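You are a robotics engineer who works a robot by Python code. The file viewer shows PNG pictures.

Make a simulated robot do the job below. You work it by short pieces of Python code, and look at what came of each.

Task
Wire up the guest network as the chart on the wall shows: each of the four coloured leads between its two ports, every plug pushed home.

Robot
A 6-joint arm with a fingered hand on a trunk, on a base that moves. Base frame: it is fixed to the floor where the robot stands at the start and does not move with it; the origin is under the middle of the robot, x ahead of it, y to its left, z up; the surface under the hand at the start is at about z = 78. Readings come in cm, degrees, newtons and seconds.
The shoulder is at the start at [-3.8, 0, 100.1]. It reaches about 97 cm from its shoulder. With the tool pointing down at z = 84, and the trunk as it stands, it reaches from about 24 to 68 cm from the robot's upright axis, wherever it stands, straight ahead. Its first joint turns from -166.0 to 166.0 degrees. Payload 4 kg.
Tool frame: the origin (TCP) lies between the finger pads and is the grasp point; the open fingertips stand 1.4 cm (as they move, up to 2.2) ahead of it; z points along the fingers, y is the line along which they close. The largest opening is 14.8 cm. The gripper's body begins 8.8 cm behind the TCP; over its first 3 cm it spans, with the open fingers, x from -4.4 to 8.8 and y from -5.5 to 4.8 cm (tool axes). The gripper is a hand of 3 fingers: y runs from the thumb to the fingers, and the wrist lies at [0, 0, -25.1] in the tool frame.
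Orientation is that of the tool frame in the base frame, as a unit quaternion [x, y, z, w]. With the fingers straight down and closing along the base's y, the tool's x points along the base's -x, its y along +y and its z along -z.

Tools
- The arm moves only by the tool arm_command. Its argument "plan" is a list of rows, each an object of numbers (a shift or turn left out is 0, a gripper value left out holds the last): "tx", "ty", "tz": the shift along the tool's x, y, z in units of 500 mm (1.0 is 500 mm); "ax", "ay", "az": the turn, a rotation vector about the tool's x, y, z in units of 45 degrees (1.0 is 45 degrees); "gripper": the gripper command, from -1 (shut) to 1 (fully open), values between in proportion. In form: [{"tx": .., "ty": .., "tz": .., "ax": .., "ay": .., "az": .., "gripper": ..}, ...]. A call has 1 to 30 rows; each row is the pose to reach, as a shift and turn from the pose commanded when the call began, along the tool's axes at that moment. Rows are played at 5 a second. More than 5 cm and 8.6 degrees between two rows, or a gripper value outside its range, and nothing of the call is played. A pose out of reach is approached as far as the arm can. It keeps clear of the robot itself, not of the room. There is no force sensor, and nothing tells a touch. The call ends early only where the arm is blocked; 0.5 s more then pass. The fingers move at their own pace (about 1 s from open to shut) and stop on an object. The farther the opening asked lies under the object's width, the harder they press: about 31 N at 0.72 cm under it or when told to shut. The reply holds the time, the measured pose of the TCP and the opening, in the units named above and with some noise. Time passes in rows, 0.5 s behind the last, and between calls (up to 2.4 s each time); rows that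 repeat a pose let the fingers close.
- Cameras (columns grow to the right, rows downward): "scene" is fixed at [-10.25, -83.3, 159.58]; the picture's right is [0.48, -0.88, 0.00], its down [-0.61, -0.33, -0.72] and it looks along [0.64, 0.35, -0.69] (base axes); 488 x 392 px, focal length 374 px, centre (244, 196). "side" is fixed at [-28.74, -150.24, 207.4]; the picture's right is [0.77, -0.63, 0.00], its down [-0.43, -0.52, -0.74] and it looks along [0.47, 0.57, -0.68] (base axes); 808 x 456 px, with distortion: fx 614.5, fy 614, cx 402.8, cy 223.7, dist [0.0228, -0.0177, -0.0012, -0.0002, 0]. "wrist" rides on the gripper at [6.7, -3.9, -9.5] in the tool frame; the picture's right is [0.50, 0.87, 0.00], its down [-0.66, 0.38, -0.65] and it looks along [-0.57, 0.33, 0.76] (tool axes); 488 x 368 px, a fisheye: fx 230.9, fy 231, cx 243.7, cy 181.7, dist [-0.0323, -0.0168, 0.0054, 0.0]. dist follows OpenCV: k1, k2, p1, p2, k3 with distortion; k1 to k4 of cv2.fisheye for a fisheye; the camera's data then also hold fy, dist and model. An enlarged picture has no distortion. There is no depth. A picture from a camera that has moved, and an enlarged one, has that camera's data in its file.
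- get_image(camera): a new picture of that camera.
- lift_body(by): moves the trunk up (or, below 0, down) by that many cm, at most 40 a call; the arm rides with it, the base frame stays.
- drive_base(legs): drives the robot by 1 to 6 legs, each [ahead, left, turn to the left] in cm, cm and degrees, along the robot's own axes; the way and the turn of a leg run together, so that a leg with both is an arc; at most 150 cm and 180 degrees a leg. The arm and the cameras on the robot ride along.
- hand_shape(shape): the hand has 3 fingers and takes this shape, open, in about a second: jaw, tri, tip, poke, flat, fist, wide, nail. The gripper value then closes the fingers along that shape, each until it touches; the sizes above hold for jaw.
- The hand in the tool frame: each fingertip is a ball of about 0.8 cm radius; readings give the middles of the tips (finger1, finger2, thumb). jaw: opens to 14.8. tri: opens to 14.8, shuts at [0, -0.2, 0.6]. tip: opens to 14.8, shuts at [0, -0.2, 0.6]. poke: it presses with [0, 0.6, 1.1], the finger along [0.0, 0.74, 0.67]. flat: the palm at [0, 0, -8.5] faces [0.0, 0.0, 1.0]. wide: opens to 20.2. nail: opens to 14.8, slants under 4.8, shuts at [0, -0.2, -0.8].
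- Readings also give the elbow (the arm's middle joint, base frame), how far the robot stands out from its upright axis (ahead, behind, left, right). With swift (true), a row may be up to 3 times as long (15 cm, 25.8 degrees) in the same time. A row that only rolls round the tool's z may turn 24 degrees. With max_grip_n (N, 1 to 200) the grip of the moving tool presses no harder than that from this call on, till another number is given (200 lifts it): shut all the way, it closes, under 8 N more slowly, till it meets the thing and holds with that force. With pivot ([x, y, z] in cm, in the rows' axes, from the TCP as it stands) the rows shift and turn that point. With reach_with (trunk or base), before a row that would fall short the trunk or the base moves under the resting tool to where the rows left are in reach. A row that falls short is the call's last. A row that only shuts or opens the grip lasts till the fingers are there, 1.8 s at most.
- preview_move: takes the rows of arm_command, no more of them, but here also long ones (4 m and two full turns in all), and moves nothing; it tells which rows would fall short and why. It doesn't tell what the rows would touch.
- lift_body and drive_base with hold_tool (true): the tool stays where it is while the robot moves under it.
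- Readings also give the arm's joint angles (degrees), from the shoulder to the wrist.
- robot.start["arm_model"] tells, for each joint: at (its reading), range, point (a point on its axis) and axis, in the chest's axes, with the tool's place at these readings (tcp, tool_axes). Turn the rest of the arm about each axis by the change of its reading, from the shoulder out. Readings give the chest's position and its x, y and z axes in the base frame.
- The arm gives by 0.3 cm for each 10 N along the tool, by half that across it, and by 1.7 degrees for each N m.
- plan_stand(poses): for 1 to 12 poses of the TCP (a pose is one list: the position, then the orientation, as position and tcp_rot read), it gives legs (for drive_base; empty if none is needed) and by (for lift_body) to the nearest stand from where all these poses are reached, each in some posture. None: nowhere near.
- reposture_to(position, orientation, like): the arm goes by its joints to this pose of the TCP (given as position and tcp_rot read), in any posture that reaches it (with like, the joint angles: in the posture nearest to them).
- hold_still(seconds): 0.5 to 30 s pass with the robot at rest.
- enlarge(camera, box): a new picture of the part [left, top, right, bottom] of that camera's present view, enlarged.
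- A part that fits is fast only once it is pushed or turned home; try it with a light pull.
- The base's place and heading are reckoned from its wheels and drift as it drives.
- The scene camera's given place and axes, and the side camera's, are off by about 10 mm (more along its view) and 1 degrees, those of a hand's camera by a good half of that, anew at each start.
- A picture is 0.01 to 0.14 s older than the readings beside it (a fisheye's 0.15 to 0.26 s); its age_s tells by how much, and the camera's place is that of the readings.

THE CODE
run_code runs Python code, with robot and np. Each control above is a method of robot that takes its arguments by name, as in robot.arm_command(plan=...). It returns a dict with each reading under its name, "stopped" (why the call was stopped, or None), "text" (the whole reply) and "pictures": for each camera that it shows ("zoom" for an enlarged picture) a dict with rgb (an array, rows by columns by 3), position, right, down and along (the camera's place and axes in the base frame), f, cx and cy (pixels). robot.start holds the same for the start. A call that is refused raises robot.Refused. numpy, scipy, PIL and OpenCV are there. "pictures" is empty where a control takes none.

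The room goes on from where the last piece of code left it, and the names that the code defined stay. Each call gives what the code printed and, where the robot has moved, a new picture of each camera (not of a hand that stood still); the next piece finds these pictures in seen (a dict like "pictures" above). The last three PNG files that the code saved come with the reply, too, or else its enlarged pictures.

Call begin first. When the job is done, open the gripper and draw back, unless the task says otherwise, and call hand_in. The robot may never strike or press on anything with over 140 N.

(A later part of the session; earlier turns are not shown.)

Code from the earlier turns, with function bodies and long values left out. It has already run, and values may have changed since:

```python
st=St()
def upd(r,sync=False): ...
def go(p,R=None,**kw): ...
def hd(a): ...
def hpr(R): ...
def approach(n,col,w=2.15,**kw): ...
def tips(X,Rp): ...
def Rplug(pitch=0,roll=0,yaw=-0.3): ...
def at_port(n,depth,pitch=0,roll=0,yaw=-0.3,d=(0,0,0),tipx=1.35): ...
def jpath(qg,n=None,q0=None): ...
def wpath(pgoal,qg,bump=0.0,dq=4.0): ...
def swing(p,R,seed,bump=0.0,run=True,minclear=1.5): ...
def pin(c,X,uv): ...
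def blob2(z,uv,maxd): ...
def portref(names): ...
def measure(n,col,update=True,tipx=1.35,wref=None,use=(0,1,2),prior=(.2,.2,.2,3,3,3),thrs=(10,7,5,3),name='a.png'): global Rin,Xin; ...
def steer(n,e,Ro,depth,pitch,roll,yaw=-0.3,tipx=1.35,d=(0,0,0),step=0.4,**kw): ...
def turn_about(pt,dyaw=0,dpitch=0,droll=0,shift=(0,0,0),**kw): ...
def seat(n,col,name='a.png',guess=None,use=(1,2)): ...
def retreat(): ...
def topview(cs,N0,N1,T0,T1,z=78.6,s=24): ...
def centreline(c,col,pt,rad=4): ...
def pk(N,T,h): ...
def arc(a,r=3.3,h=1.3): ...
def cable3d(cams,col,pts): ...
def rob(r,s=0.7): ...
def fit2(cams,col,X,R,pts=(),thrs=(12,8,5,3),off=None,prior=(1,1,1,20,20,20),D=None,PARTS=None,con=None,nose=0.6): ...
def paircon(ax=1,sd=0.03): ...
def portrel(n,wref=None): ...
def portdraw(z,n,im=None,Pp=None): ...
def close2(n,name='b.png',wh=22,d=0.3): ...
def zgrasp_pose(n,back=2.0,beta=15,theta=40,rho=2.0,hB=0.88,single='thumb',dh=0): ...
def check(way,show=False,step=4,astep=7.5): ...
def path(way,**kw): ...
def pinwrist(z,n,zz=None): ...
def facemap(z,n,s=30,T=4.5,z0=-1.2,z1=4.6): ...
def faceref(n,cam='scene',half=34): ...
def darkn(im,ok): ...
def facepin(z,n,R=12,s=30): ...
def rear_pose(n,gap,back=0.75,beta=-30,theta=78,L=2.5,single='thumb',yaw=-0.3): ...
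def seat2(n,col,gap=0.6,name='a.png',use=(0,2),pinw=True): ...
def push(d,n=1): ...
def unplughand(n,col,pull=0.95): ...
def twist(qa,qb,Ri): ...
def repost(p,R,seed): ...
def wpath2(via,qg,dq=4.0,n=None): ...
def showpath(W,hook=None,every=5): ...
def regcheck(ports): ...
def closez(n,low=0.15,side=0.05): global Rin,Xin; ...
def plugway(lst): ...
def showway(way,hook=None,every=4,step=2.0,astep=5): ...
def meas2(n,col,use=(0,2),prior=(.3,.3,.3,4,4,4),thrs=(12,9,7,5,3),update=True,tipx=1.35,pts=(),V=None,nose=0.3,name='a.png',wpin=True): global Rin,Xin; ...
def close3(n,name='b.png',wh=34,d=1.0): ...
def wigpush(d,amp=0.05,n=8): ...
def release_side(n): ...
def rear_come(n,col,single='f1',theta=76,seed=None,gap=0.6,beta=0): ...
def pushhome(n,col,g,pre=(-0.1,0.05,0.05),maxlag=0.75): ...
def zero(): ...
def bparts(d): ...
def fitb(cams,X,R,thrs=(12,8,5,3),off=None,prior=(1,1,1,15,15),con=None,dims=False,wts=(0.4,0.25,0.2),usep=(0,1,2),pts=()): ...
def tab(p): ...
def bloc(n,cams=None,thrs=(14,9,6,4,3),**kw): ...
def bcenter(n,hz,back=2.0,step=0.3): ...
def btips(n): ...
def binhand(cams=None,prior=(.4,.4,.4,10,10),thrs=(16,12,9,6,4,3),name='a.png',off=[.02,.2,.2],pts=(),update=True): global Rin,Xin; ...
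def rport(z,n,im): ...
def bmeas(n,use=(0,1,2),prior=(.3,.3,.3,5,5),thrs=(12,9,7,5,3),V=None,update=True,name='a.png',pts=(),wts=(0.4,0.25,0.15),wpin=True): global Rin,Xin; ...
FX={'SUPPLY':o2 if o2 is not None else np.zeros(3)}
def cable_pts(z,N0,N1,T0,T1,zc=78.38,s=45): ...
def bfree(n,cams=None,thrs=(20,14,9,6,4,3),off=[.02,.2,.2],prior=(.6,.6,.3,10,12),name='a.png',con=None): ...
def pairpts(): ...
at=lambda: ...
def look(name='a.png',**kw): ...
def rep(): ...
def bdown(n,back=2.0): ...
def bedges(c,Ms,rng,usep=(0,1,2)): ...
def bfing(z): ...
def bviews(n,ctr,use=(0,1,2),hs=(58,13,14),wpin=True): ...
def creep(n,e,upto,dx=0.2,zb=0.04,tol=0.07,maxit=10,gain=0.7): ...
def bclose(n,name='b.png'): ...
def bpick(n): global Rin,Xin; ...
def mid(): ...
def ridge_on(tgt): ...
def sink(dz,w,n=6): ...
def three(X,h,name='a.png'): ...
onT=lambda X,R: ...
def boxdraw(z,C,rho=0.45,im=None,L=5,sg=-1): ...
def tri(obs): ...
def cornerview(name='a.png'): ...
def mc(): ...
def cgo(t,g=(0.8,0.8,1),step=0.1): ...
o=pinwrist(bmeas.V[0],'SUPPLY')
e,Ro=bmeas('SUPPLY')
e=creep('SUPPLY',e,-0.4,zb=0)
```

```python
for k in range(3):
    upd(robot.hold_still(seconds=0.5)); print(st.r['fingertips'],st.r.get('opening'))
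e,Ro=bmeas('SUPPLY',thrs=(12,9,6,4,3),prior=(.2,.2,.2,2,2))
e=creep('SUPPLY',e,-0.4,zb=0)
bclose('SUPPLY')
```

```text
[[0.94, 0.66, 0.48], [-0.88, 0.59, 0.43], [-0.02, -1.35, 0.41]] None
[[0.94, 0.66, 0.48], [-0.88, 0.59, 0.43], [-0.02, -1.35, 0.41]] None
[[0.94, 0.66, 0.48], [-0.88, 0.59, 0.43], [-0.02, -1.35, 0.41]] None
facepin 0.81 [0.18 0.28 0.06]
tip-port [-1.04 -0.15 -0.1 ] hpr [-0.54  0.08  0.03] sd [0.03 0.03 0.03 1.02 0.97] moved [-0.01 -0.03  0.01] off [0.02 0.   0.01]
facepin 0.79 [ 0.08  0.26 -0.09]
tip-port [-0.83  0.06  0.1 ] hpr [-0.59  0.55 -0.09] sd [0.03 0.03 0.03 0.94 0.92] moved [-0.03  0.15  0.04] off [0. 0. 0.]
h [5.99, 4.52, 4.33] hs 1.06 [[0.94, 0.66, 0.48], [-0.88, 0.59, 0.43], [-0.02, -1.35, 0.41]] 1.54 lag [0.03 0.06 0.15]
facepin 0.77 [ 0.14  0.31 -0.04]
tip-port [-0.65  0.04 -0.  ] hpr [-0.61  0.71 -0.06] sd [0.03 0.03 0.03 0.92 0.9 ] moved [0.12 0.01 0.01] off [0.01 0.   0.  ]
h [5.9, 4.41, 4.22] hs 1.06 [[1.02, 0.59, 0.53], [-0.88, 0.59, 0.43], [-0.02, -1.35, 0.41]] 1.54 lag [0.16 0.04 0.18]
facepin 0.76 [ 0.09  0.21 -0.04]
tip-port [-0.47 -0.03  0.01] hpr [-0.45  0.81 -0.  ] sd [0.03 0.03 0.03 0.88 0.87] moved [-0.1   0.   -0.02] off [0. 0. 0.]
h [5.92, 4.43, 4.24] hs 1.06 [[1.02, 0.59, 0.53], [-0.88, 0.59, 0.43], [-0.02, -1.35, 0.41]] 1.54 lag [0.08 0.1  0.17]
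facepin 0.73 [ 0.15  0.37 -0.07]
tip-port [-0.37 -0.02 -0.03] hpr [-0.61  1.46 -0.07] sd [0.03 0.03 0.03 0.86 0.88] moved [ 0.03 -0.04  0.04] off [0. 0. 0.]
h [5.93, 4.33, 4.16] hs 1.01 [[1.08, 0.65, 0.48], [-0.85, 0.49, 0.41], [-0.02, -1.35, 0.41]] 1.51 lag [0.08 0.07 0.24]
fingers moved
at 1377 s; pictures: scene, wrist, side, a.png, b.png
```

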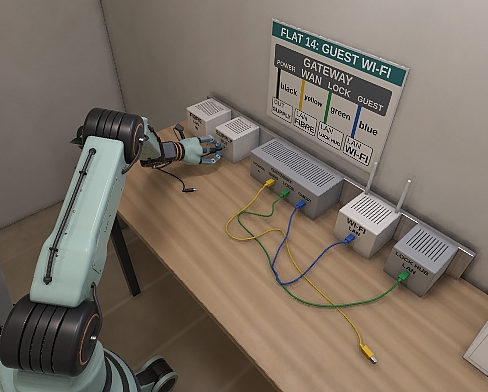

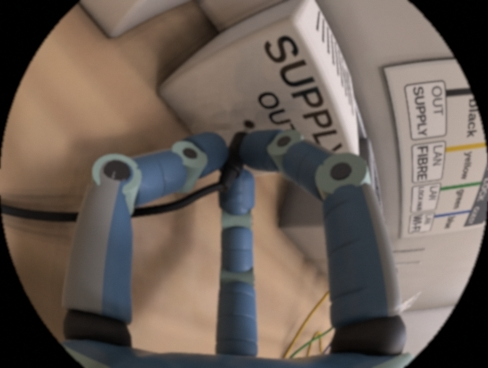

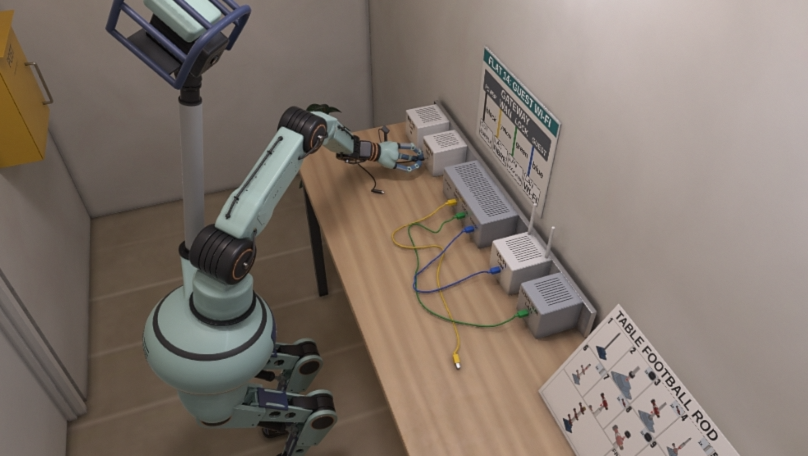

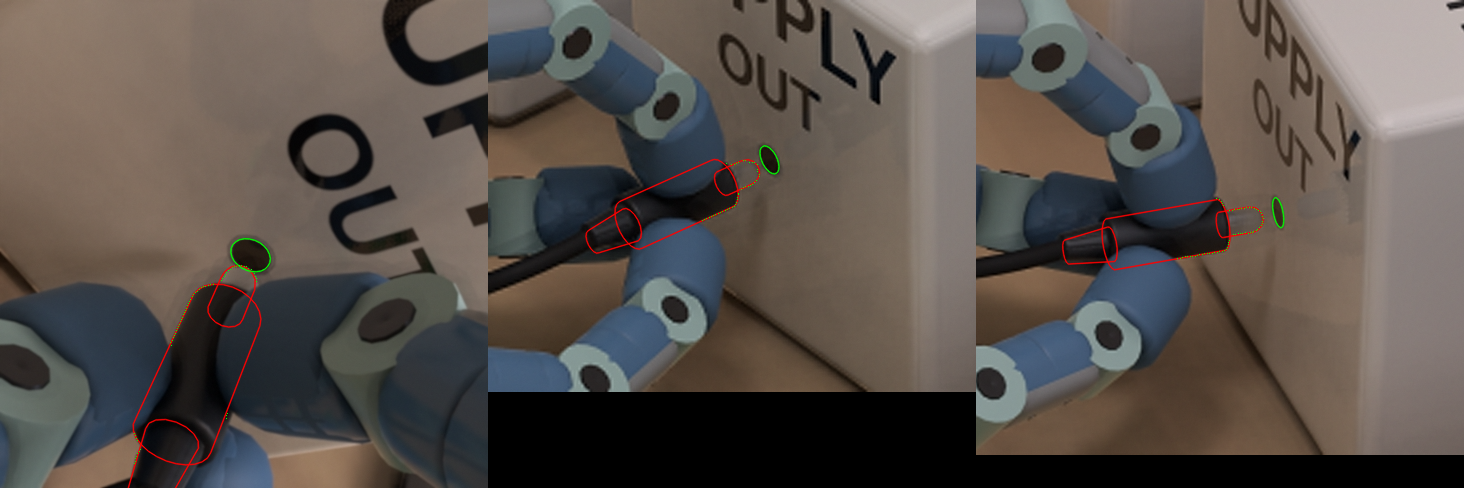

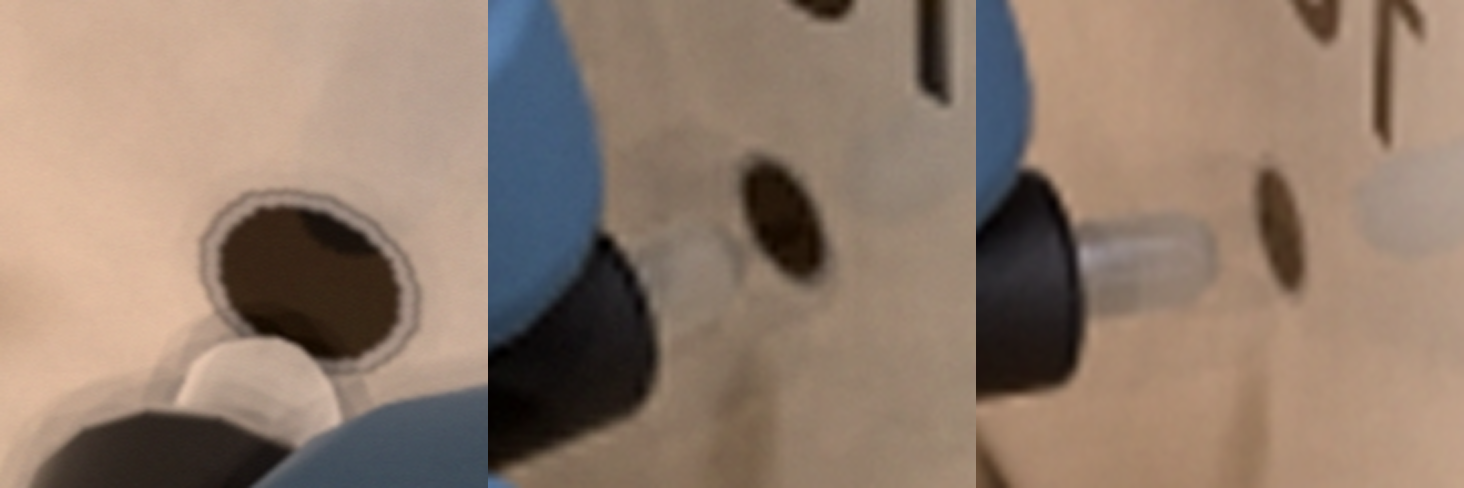

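```python
def bstep(n,e,dx,gain=0.6):
    go(st.cp+[dx,-e[1]*gain,-e[2]*gain],step=0.1,quiet=True); upd(robot.hold_still(seconds=0.5))
    e,Ro=bmeas(n,thrs=(12,9,6,4,3),prior=(.2,.2,.2,2,2)); rep(); return e
e=bstep('SUPPLY',e,0.2)
if np.hypot(e[1],e[2])<0.09: e=bstep('SUPPLY',e,0.2)
bclose('SUPPLY')
```

```text
facepin 0.72 [0.12 0.16 0.04]
tip-port [-0.21 -0.06 -0.12] hpr [-0.84  1.32  0.08] sd [0.03 0.03 0.03 0.89 0.88] moved [-0.08  0.05 -0.13] off [0.01 0.   0.  ]
h [5.97, 4.23, 4.2] hs 1.01 [[1.08, 0.65, 0.48], [-0.98, 0.43, 0.43], [-0.02, -1.35, 0.41]] 1.51 lag [0.03 0.18 0.22]
at 1379 s; pictures: scene, wrist, side, a.png, b.png
```

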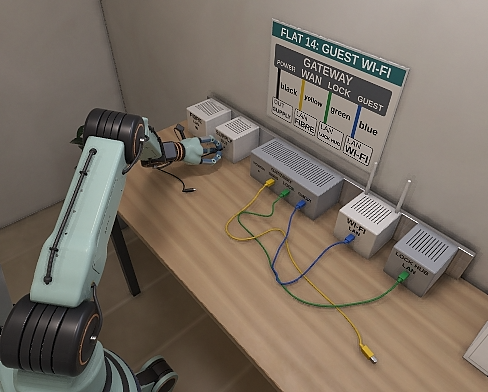

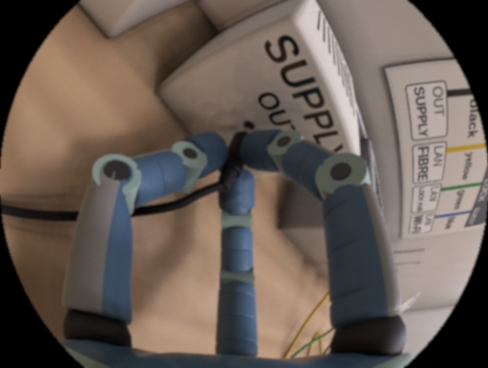

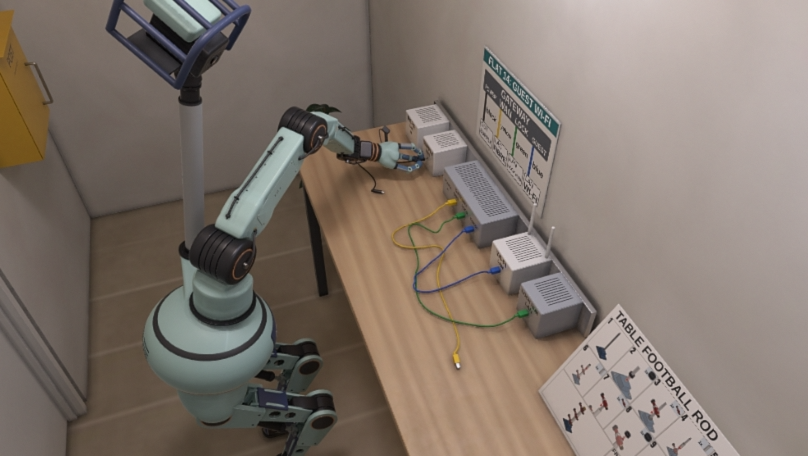

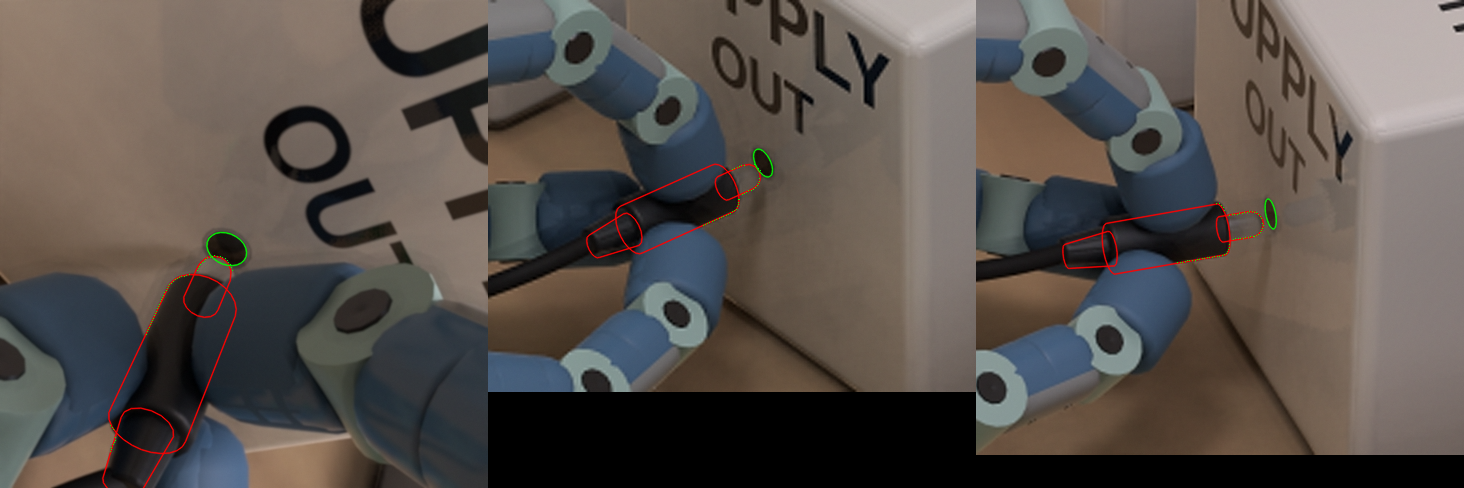

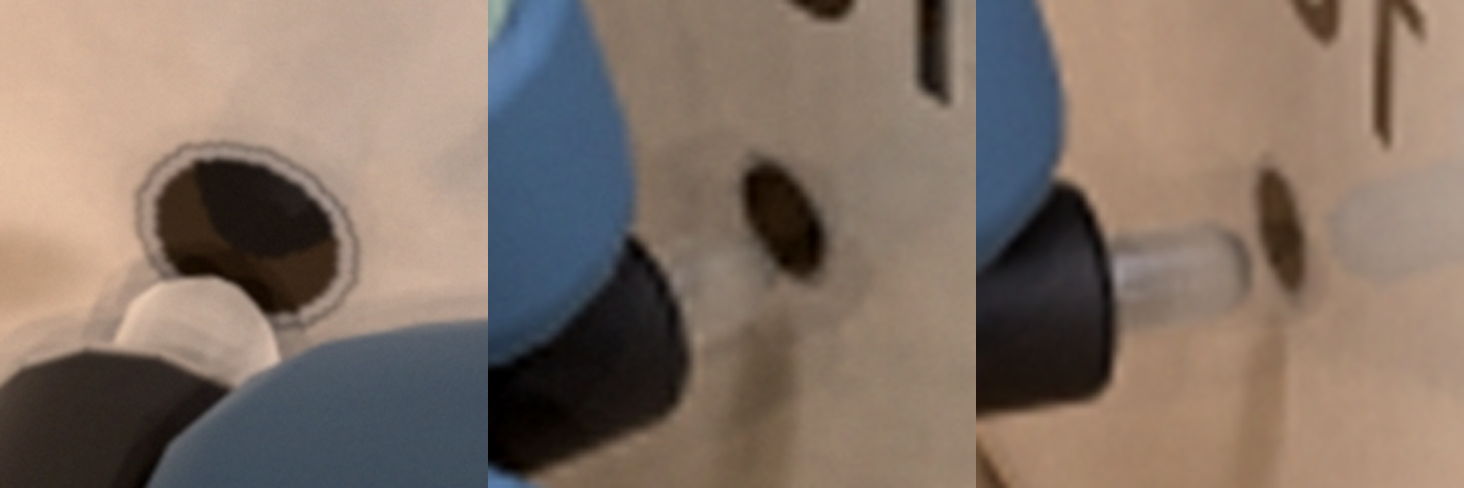

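```python
for k in range(5):
    if np.hypot(e[1],e[2])<0.065: break
    e=bstep('SUPPLY',e,0.02,gain=0.7)
print('aligned',e)
if np.hypot(e[1],e[2])<0.07: e=bstep('SUPPLY',e,0.25)
bclose('SUPPLY')
```

```text
facepin 0.71 [ 0.18  0.33 -0.01]
tip-port [-0.14  0.01 -0.13] hpr [-0.91  1.45  0.08] sd [0.03 0.03 0.03 0.9  0.89] moved [ 0.05 -0.06 -0.01] off [0.01 0.   0.  ]
h [5.97, 4.23, 4.2] hs 1.01 [[1.08, 0.65, 0.48], [-0.98, 0.43, 0.43], [-0.02, -1.35, 0.41]] 1.51 lag [0.04 0.09 0.31]
facepin 0.72 [ 0.2   0.34 -0.  ]
tip-port [-0.14  0.03  0.07] hpr [-0.52  1.03  0.09] sd [0.03 0.03 0.03 0.92 0.89] moved [ 0.02 -0.01 -0.04] off [0.01 0.   0.  ]
h [6.15, 4.47, 4.44] hs 1.01 [[1.12, 0.48, 0.51], [-0.98, 0.43, 0.43], [-0.02, -1.35, 0.41]] 1.5 lag [0.08 0.05 0.16]
facepin 0.72 [ 0.2   0.34 -0.  ]
tip-port [-0.14  0.04  0.07] hpr [-0.4   0.92  0.09] sd [0.03 0.03 0.03 0.92 0.9 ] moved [0. 0. 0.] off [0.01 0.   0.01]
h [6.15, 4.47, 4.44] hs 1.01 [[1.12, 0.48, 0.51], [-0.98, 0.43, 0.43], [-0.02, -1.35, 0.41]] 1.5 lag [0.1  0.02 0.11]
facepin 0.73 [0.16 0.23 0.03]
tip-port [-0.06 -0.03 -0.03] hpr [-0.35  0.93  0.09] sd [0.03 0.03 0.03 0.89 0.89] moved [0.04 0.11 0.01] off [0.01 0.   0.  ]
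h [6.04, 4.36, 4.33] hs 1.01 [[1.12, 0.48, 0.51], [-0.98, 0.43, 0.43], [-0.02, -1.35, 0.41]] 1.5 lag [0.08 0.17 0.17]
aligned [-0.06 -0.03 -0.03]
facepin 0.77 [ 0.17  0.44 -0.11]
tip-port [ 0.15  0.03 -0.02] hpr [-0.72  1.53  0.02] sd [0.03 0.03 0.03 0.9  0.91] moved [-0.07  0.06  0.05] off [0.01 0.   0.  ]
h [5.9, 4.32, 4.29] hs 1.01 [[0.98, 0.5, 0.52], [-0.98, 0.43, 0.43], [-0.02, -1.35, 0.41]] 1.51 lag [0.05 0.19 0.23]
at 1384 s; pictures: scene, wrist, side, a.png, b.png
```

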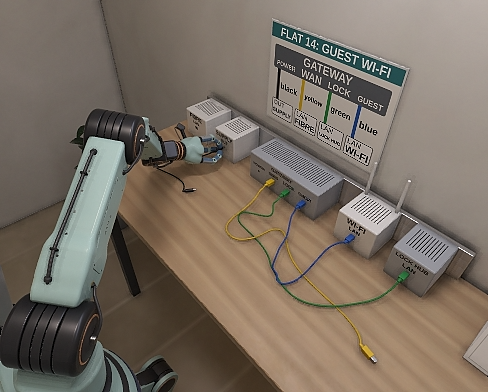

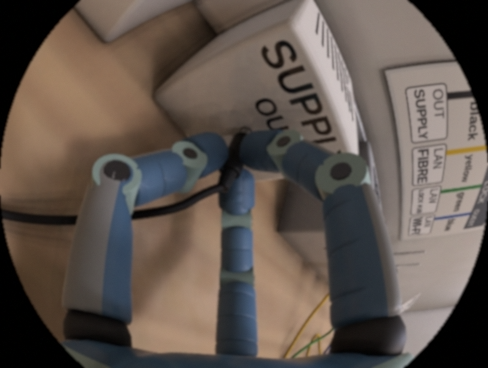

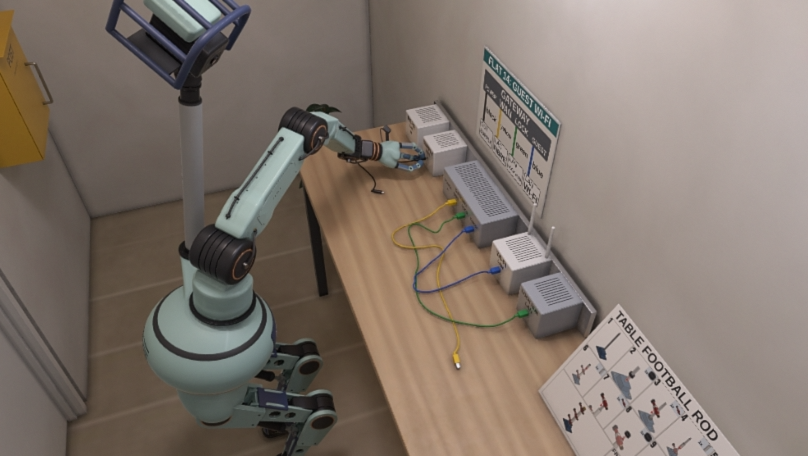

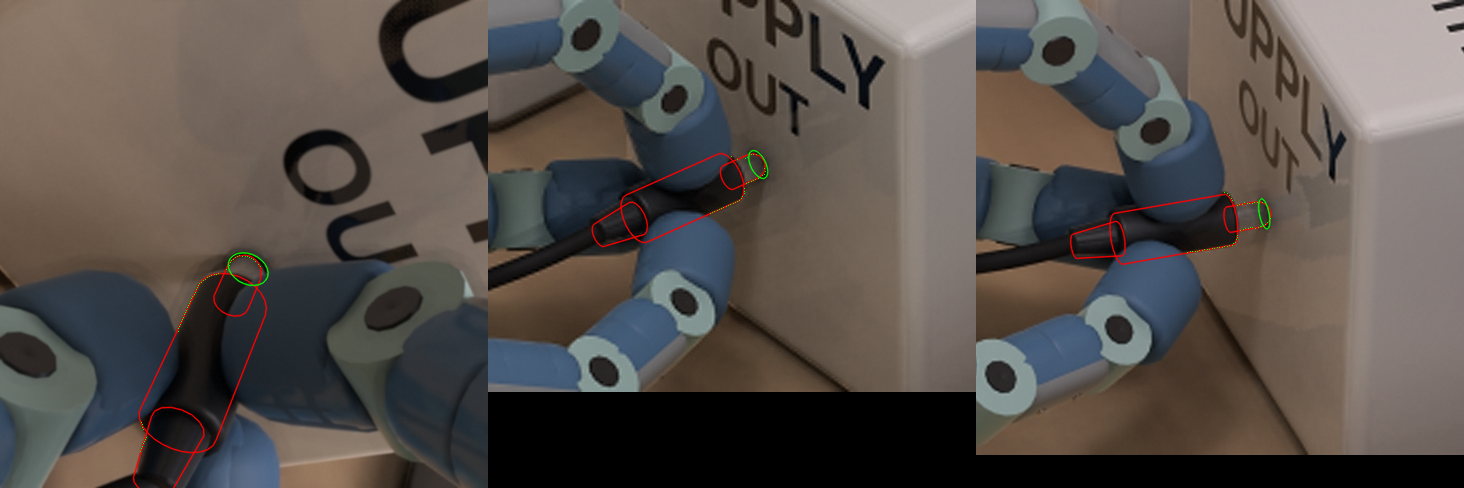

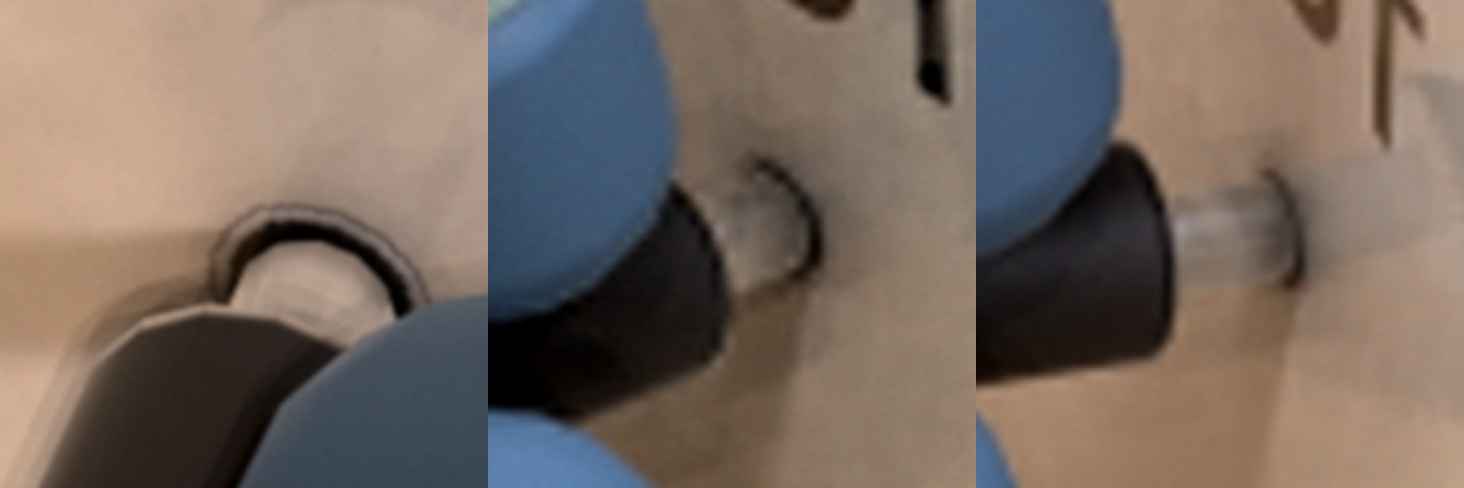

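```python
e=bstep('SUPPLY',e,0.22,gain=0.3)
e=bstep('SUPPLY',e,0.22,gain=0.3)
bclose('SUPPLY')
```

```text
facepin 0.79 [0.21 0.3  0.04]
tip-port [ 0.22  0.04 -0.01] hpr [-0.79  2.36 -0.11] sd [0.03 0.03 0.03 0.94 0.93] moved [ 0.04 -0.15 -0.07] off [0.01 0.   0.  ]
h [6.04, 4.5, 4.38] hs 0.98 [[0.99, 0.54, 0.45], [-0.86, 0.42, 0.45], [-0.02, -1.35, 0.41]] 1.52 lag [0.25 0.01 0.15]
facepin 0.83 [0.11 0.15 0.02]
tip-port [0.32 0.03 0.01] hpr [-0.61  3.54  0.02] sd [0.03 0.03 0.03 0.96 1.  ] moved [-0.01  0.02 -0.01] off [0.01 0.   0.  ]
h [6.06, 4.52, 4.4] hs 0.98 [[0.99, 0.54, 0.45], [-0.86, 0.42, 0.45], [-0.02, -1.35, 0.41]] 1.59 lag [0.36 0.05 0.13]
at 1387 s; pictures: scene, wrist, side, a.png, b.png
```

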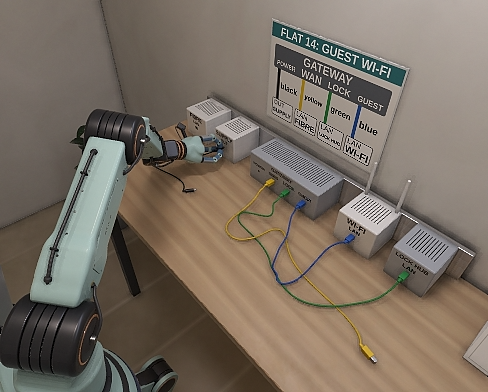

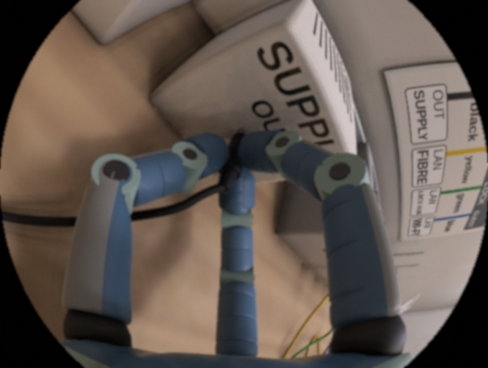

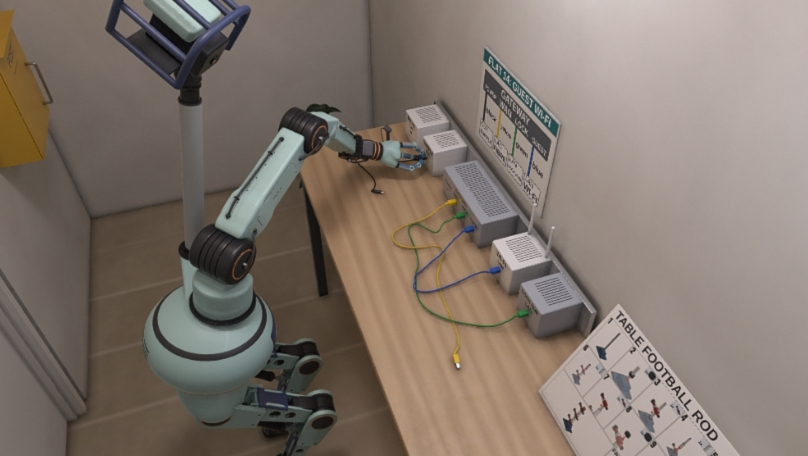

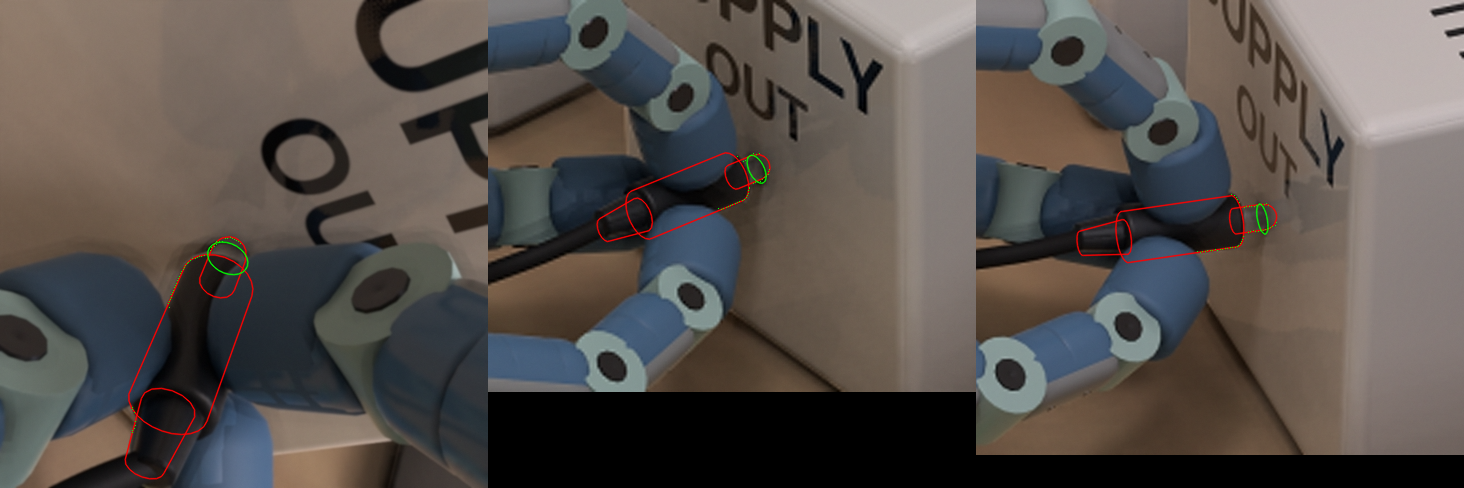

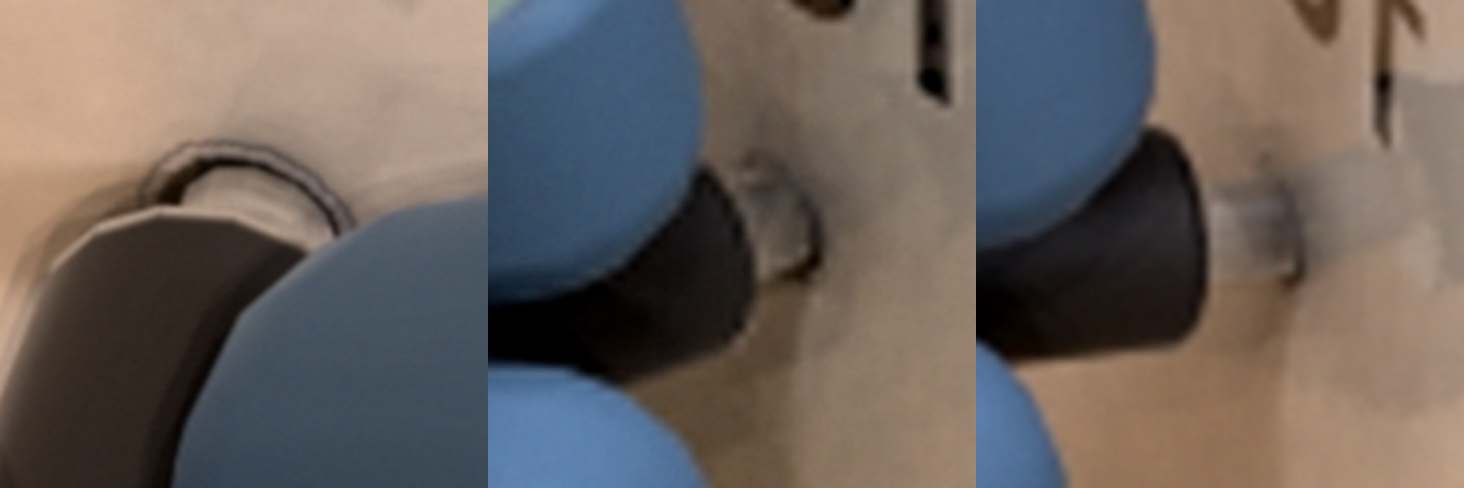

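```python
def bstep2(n,d):
    go(st.cp+np.array(d,float),step=0.08,quiet=True); upd(robot.hold_still(seconds=0.5))
    e,Ro=bmeas(n,thrs=(12,9,6,4,3),prior=(.2,.2,.2,2,2)); rep(); return e,Ro
e,Ro=bstep2('SUPPLY',[0.15,-0.03,-0.1])
bclose('SUPPLY')
```

```text
facepin 0.83 [0.16 0.23 0.02]
tip-port [ 0.38  0.04 -0.03] hpr [-0.09  3.87 -0.05] sd [0.03 0.03 0.03 0.92 1.06] moved [-0.02  0.08  0.1 ] off [0.01 0.   0.  ]
h [5.93, 4.39, 4.27] hs 0.98 [[0.99, 0.54, 0.45], [-0.86, 0.42, 0.45], [-0.02, -1.35, 0.41]] 1.54 lag [0.42 0.09 0.16]
at 1389 s; pictures: scene, wrist, side, a.png, b.png
```

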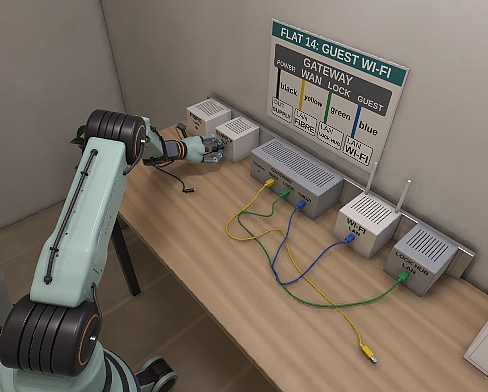

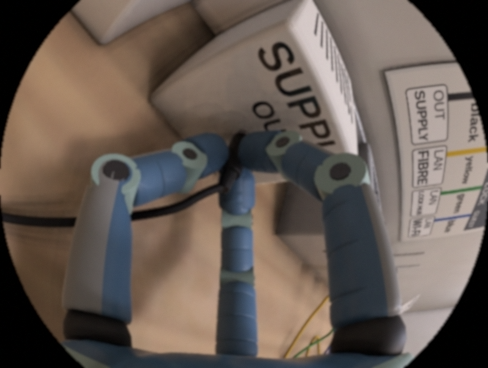

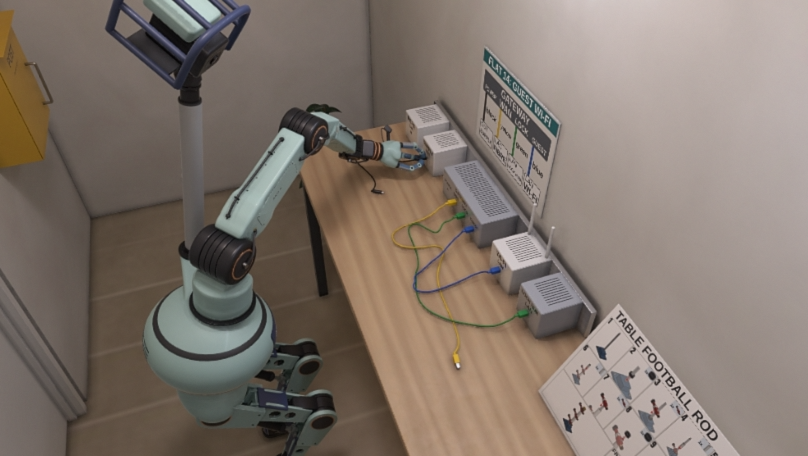

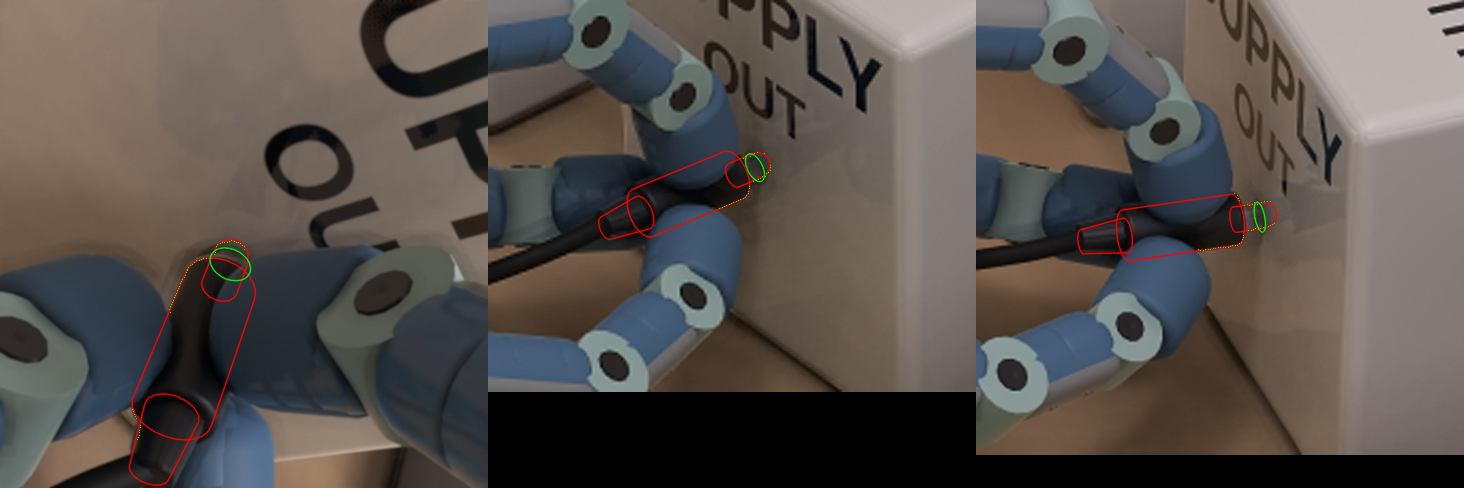

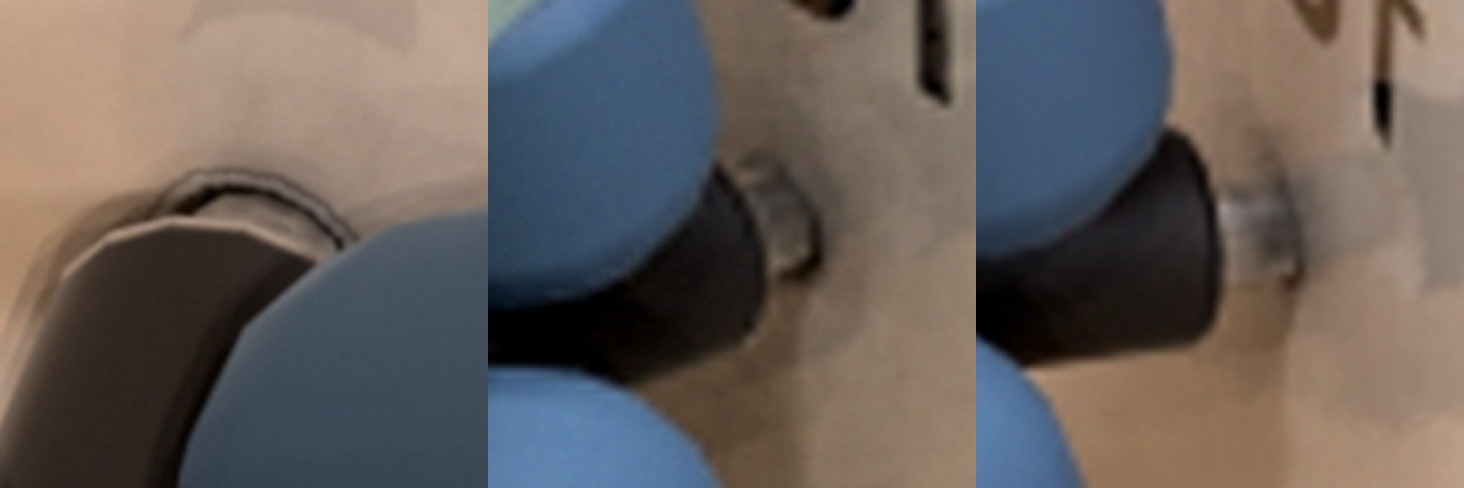

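```python
e,Ro=bstep2('SUPPLY',[0.05,-0.05,-0.15])
wigpush(0.2,0.04); upd(robot.hold_still(seconds=0.5))
e,Ro=bmeas('SUPPLY',thrs=(12,9,6,4,3),prior=(.2,.2,.2,2,2)); rep()
bclose('SUPPLY')
```

```text
facepin 0.83 [ 0.16  0.28 -0.02]
tip-port [ 0.41  0.02 -0.04] hpr [-0.23  2.85 -0.06] sd [0.03 0.03 0.03 0.91 0.93] moved [-0.01 -0.16 -0.02] off [0.01 0.   0.  ]
h [5.93, 4.39, 4.27] hs 0.98 [[0.99, 0.54, 0.45], [-0.86, 0.42, 0.45], [-0.02, -1.35, 0.41]] 1.55 lag [ 0.43 -0.1   0.01]
at [82.8   1.31 83.2 ] err [-0.54  0.03 -0.04] [-0.07  0.07  0.22] w 1.56 j [-43.9, 51.7, 0.0, 77.6, 68.1, -49.2, 13.7]
[[0.99, 0.54, 0.45], [-0.86, 0.42, 0.45], [-0.02, -1.35, 0.41]]
facepin 0.82 [ 0.19  0.37 -0.05]
tip-port [ 0.5   0.02 -0.03] hpr [-0.25  2.04 -0.06] sd [0.03 0.03 0.03 0.99 1.01] moved [-0.02  0.09  0.05] off [0.01 0.   0.  ]
h [5.9, 4.36, 4.24] hs 0.98 [[0.99, 0.54, 0.45], [-0.86, 0.42, 0.45], [-0.02, -1.35, 0.41]] 1.65 lag [ 0.53 -0.02  0.04]
at 1393 s; pictures: scene, wrist, side, a.png, b.png
```

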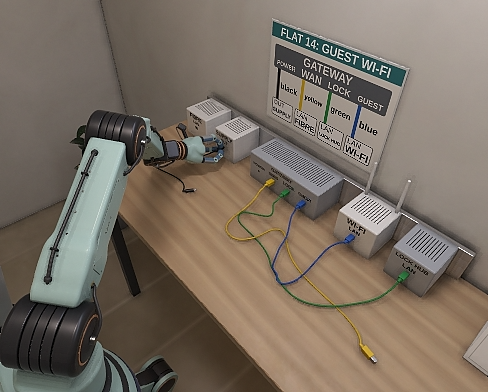

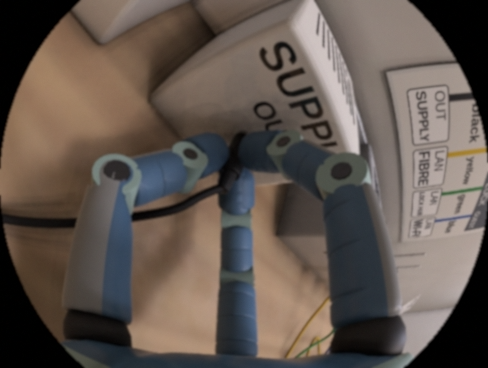

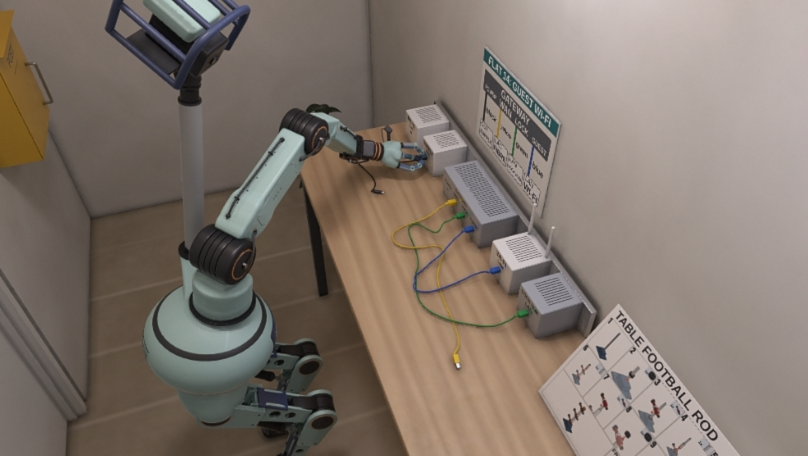

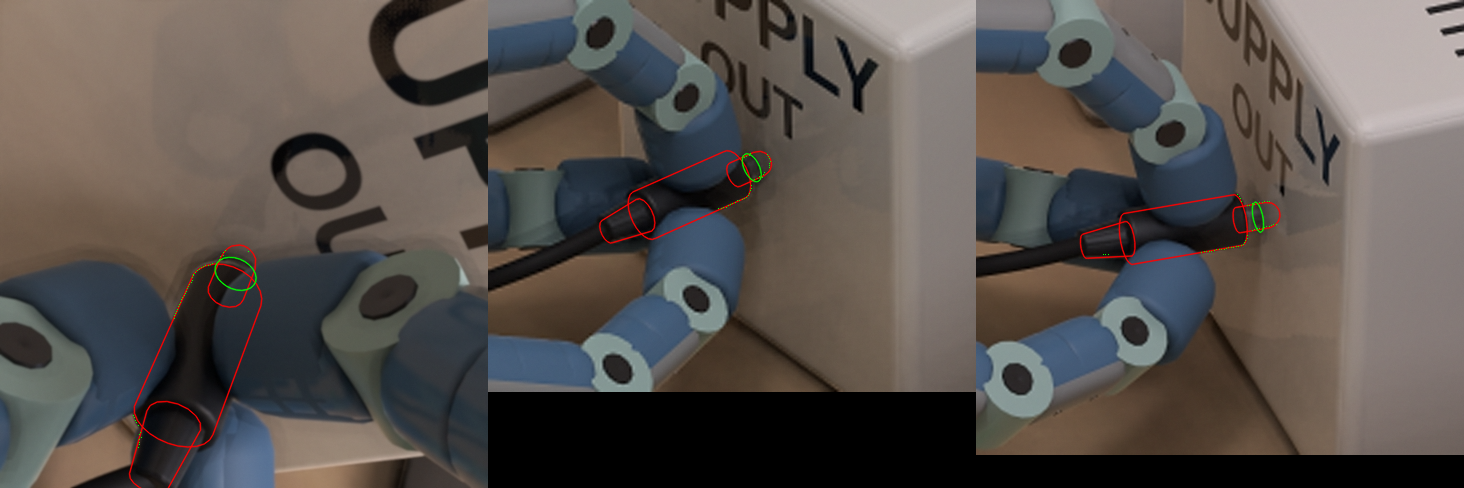

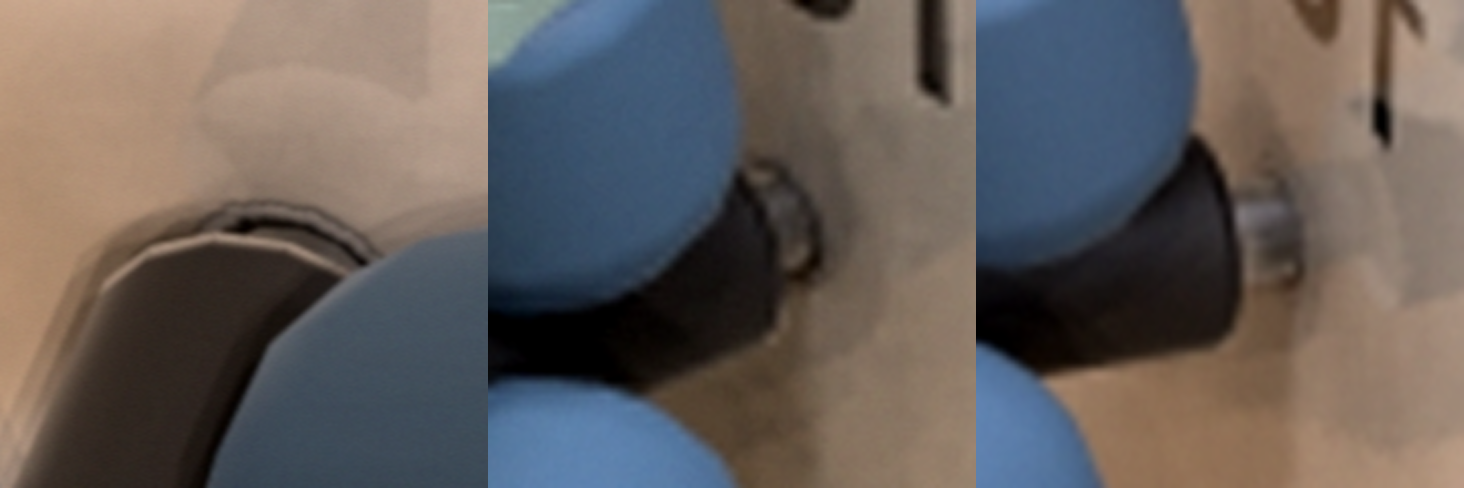

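```python
go(st.cp+[0.02,0,-0.06],step=0.1,quiet=True)
wigpush(0.25,0.04); upd(robot.hold_still(seconds=0.5))
e,Ro=bmeas('SUPPLY',thrs=(12,9,6,4,3),prior=(.2,.2,.2,2,2)); rep()
bclose('SUPPLY')
```

```text
at [83.29  1.36 83.07] err [-0.33  0.08 -0.11] [ 0.03 -0.22  0.03] w 1.55 j [-43.7, 52.1, 0.0, 76.6, 68.3, -48.9, 13.2]
[[0.93, 0.52, 0.45], [-0.83, 0.54, 0.45], [-0.02, -1.35, 0.41]]
facepin 0.78 [0.09 0.11 0.01]
tip-port [ 0.92  0.   -0.03] hpr [-1.1   1.56 -0.03] sd [0.03 0.03 0.03 1.02 1.02] moved [-0.05 -0.08  0.1 ] off [0. 0. 0.]
h [5.71, 4.31, 4.11] hs 1.03 [[0.93, 0.52, 0.45], [-0.83, 0.54, 0.45], [-0.02, -1.35, 0.41]] 1.55 lag [ 0.33 -0.08  0.11]
at 1397 s; pictures: scene, wrist, side, a.png, b.png
```

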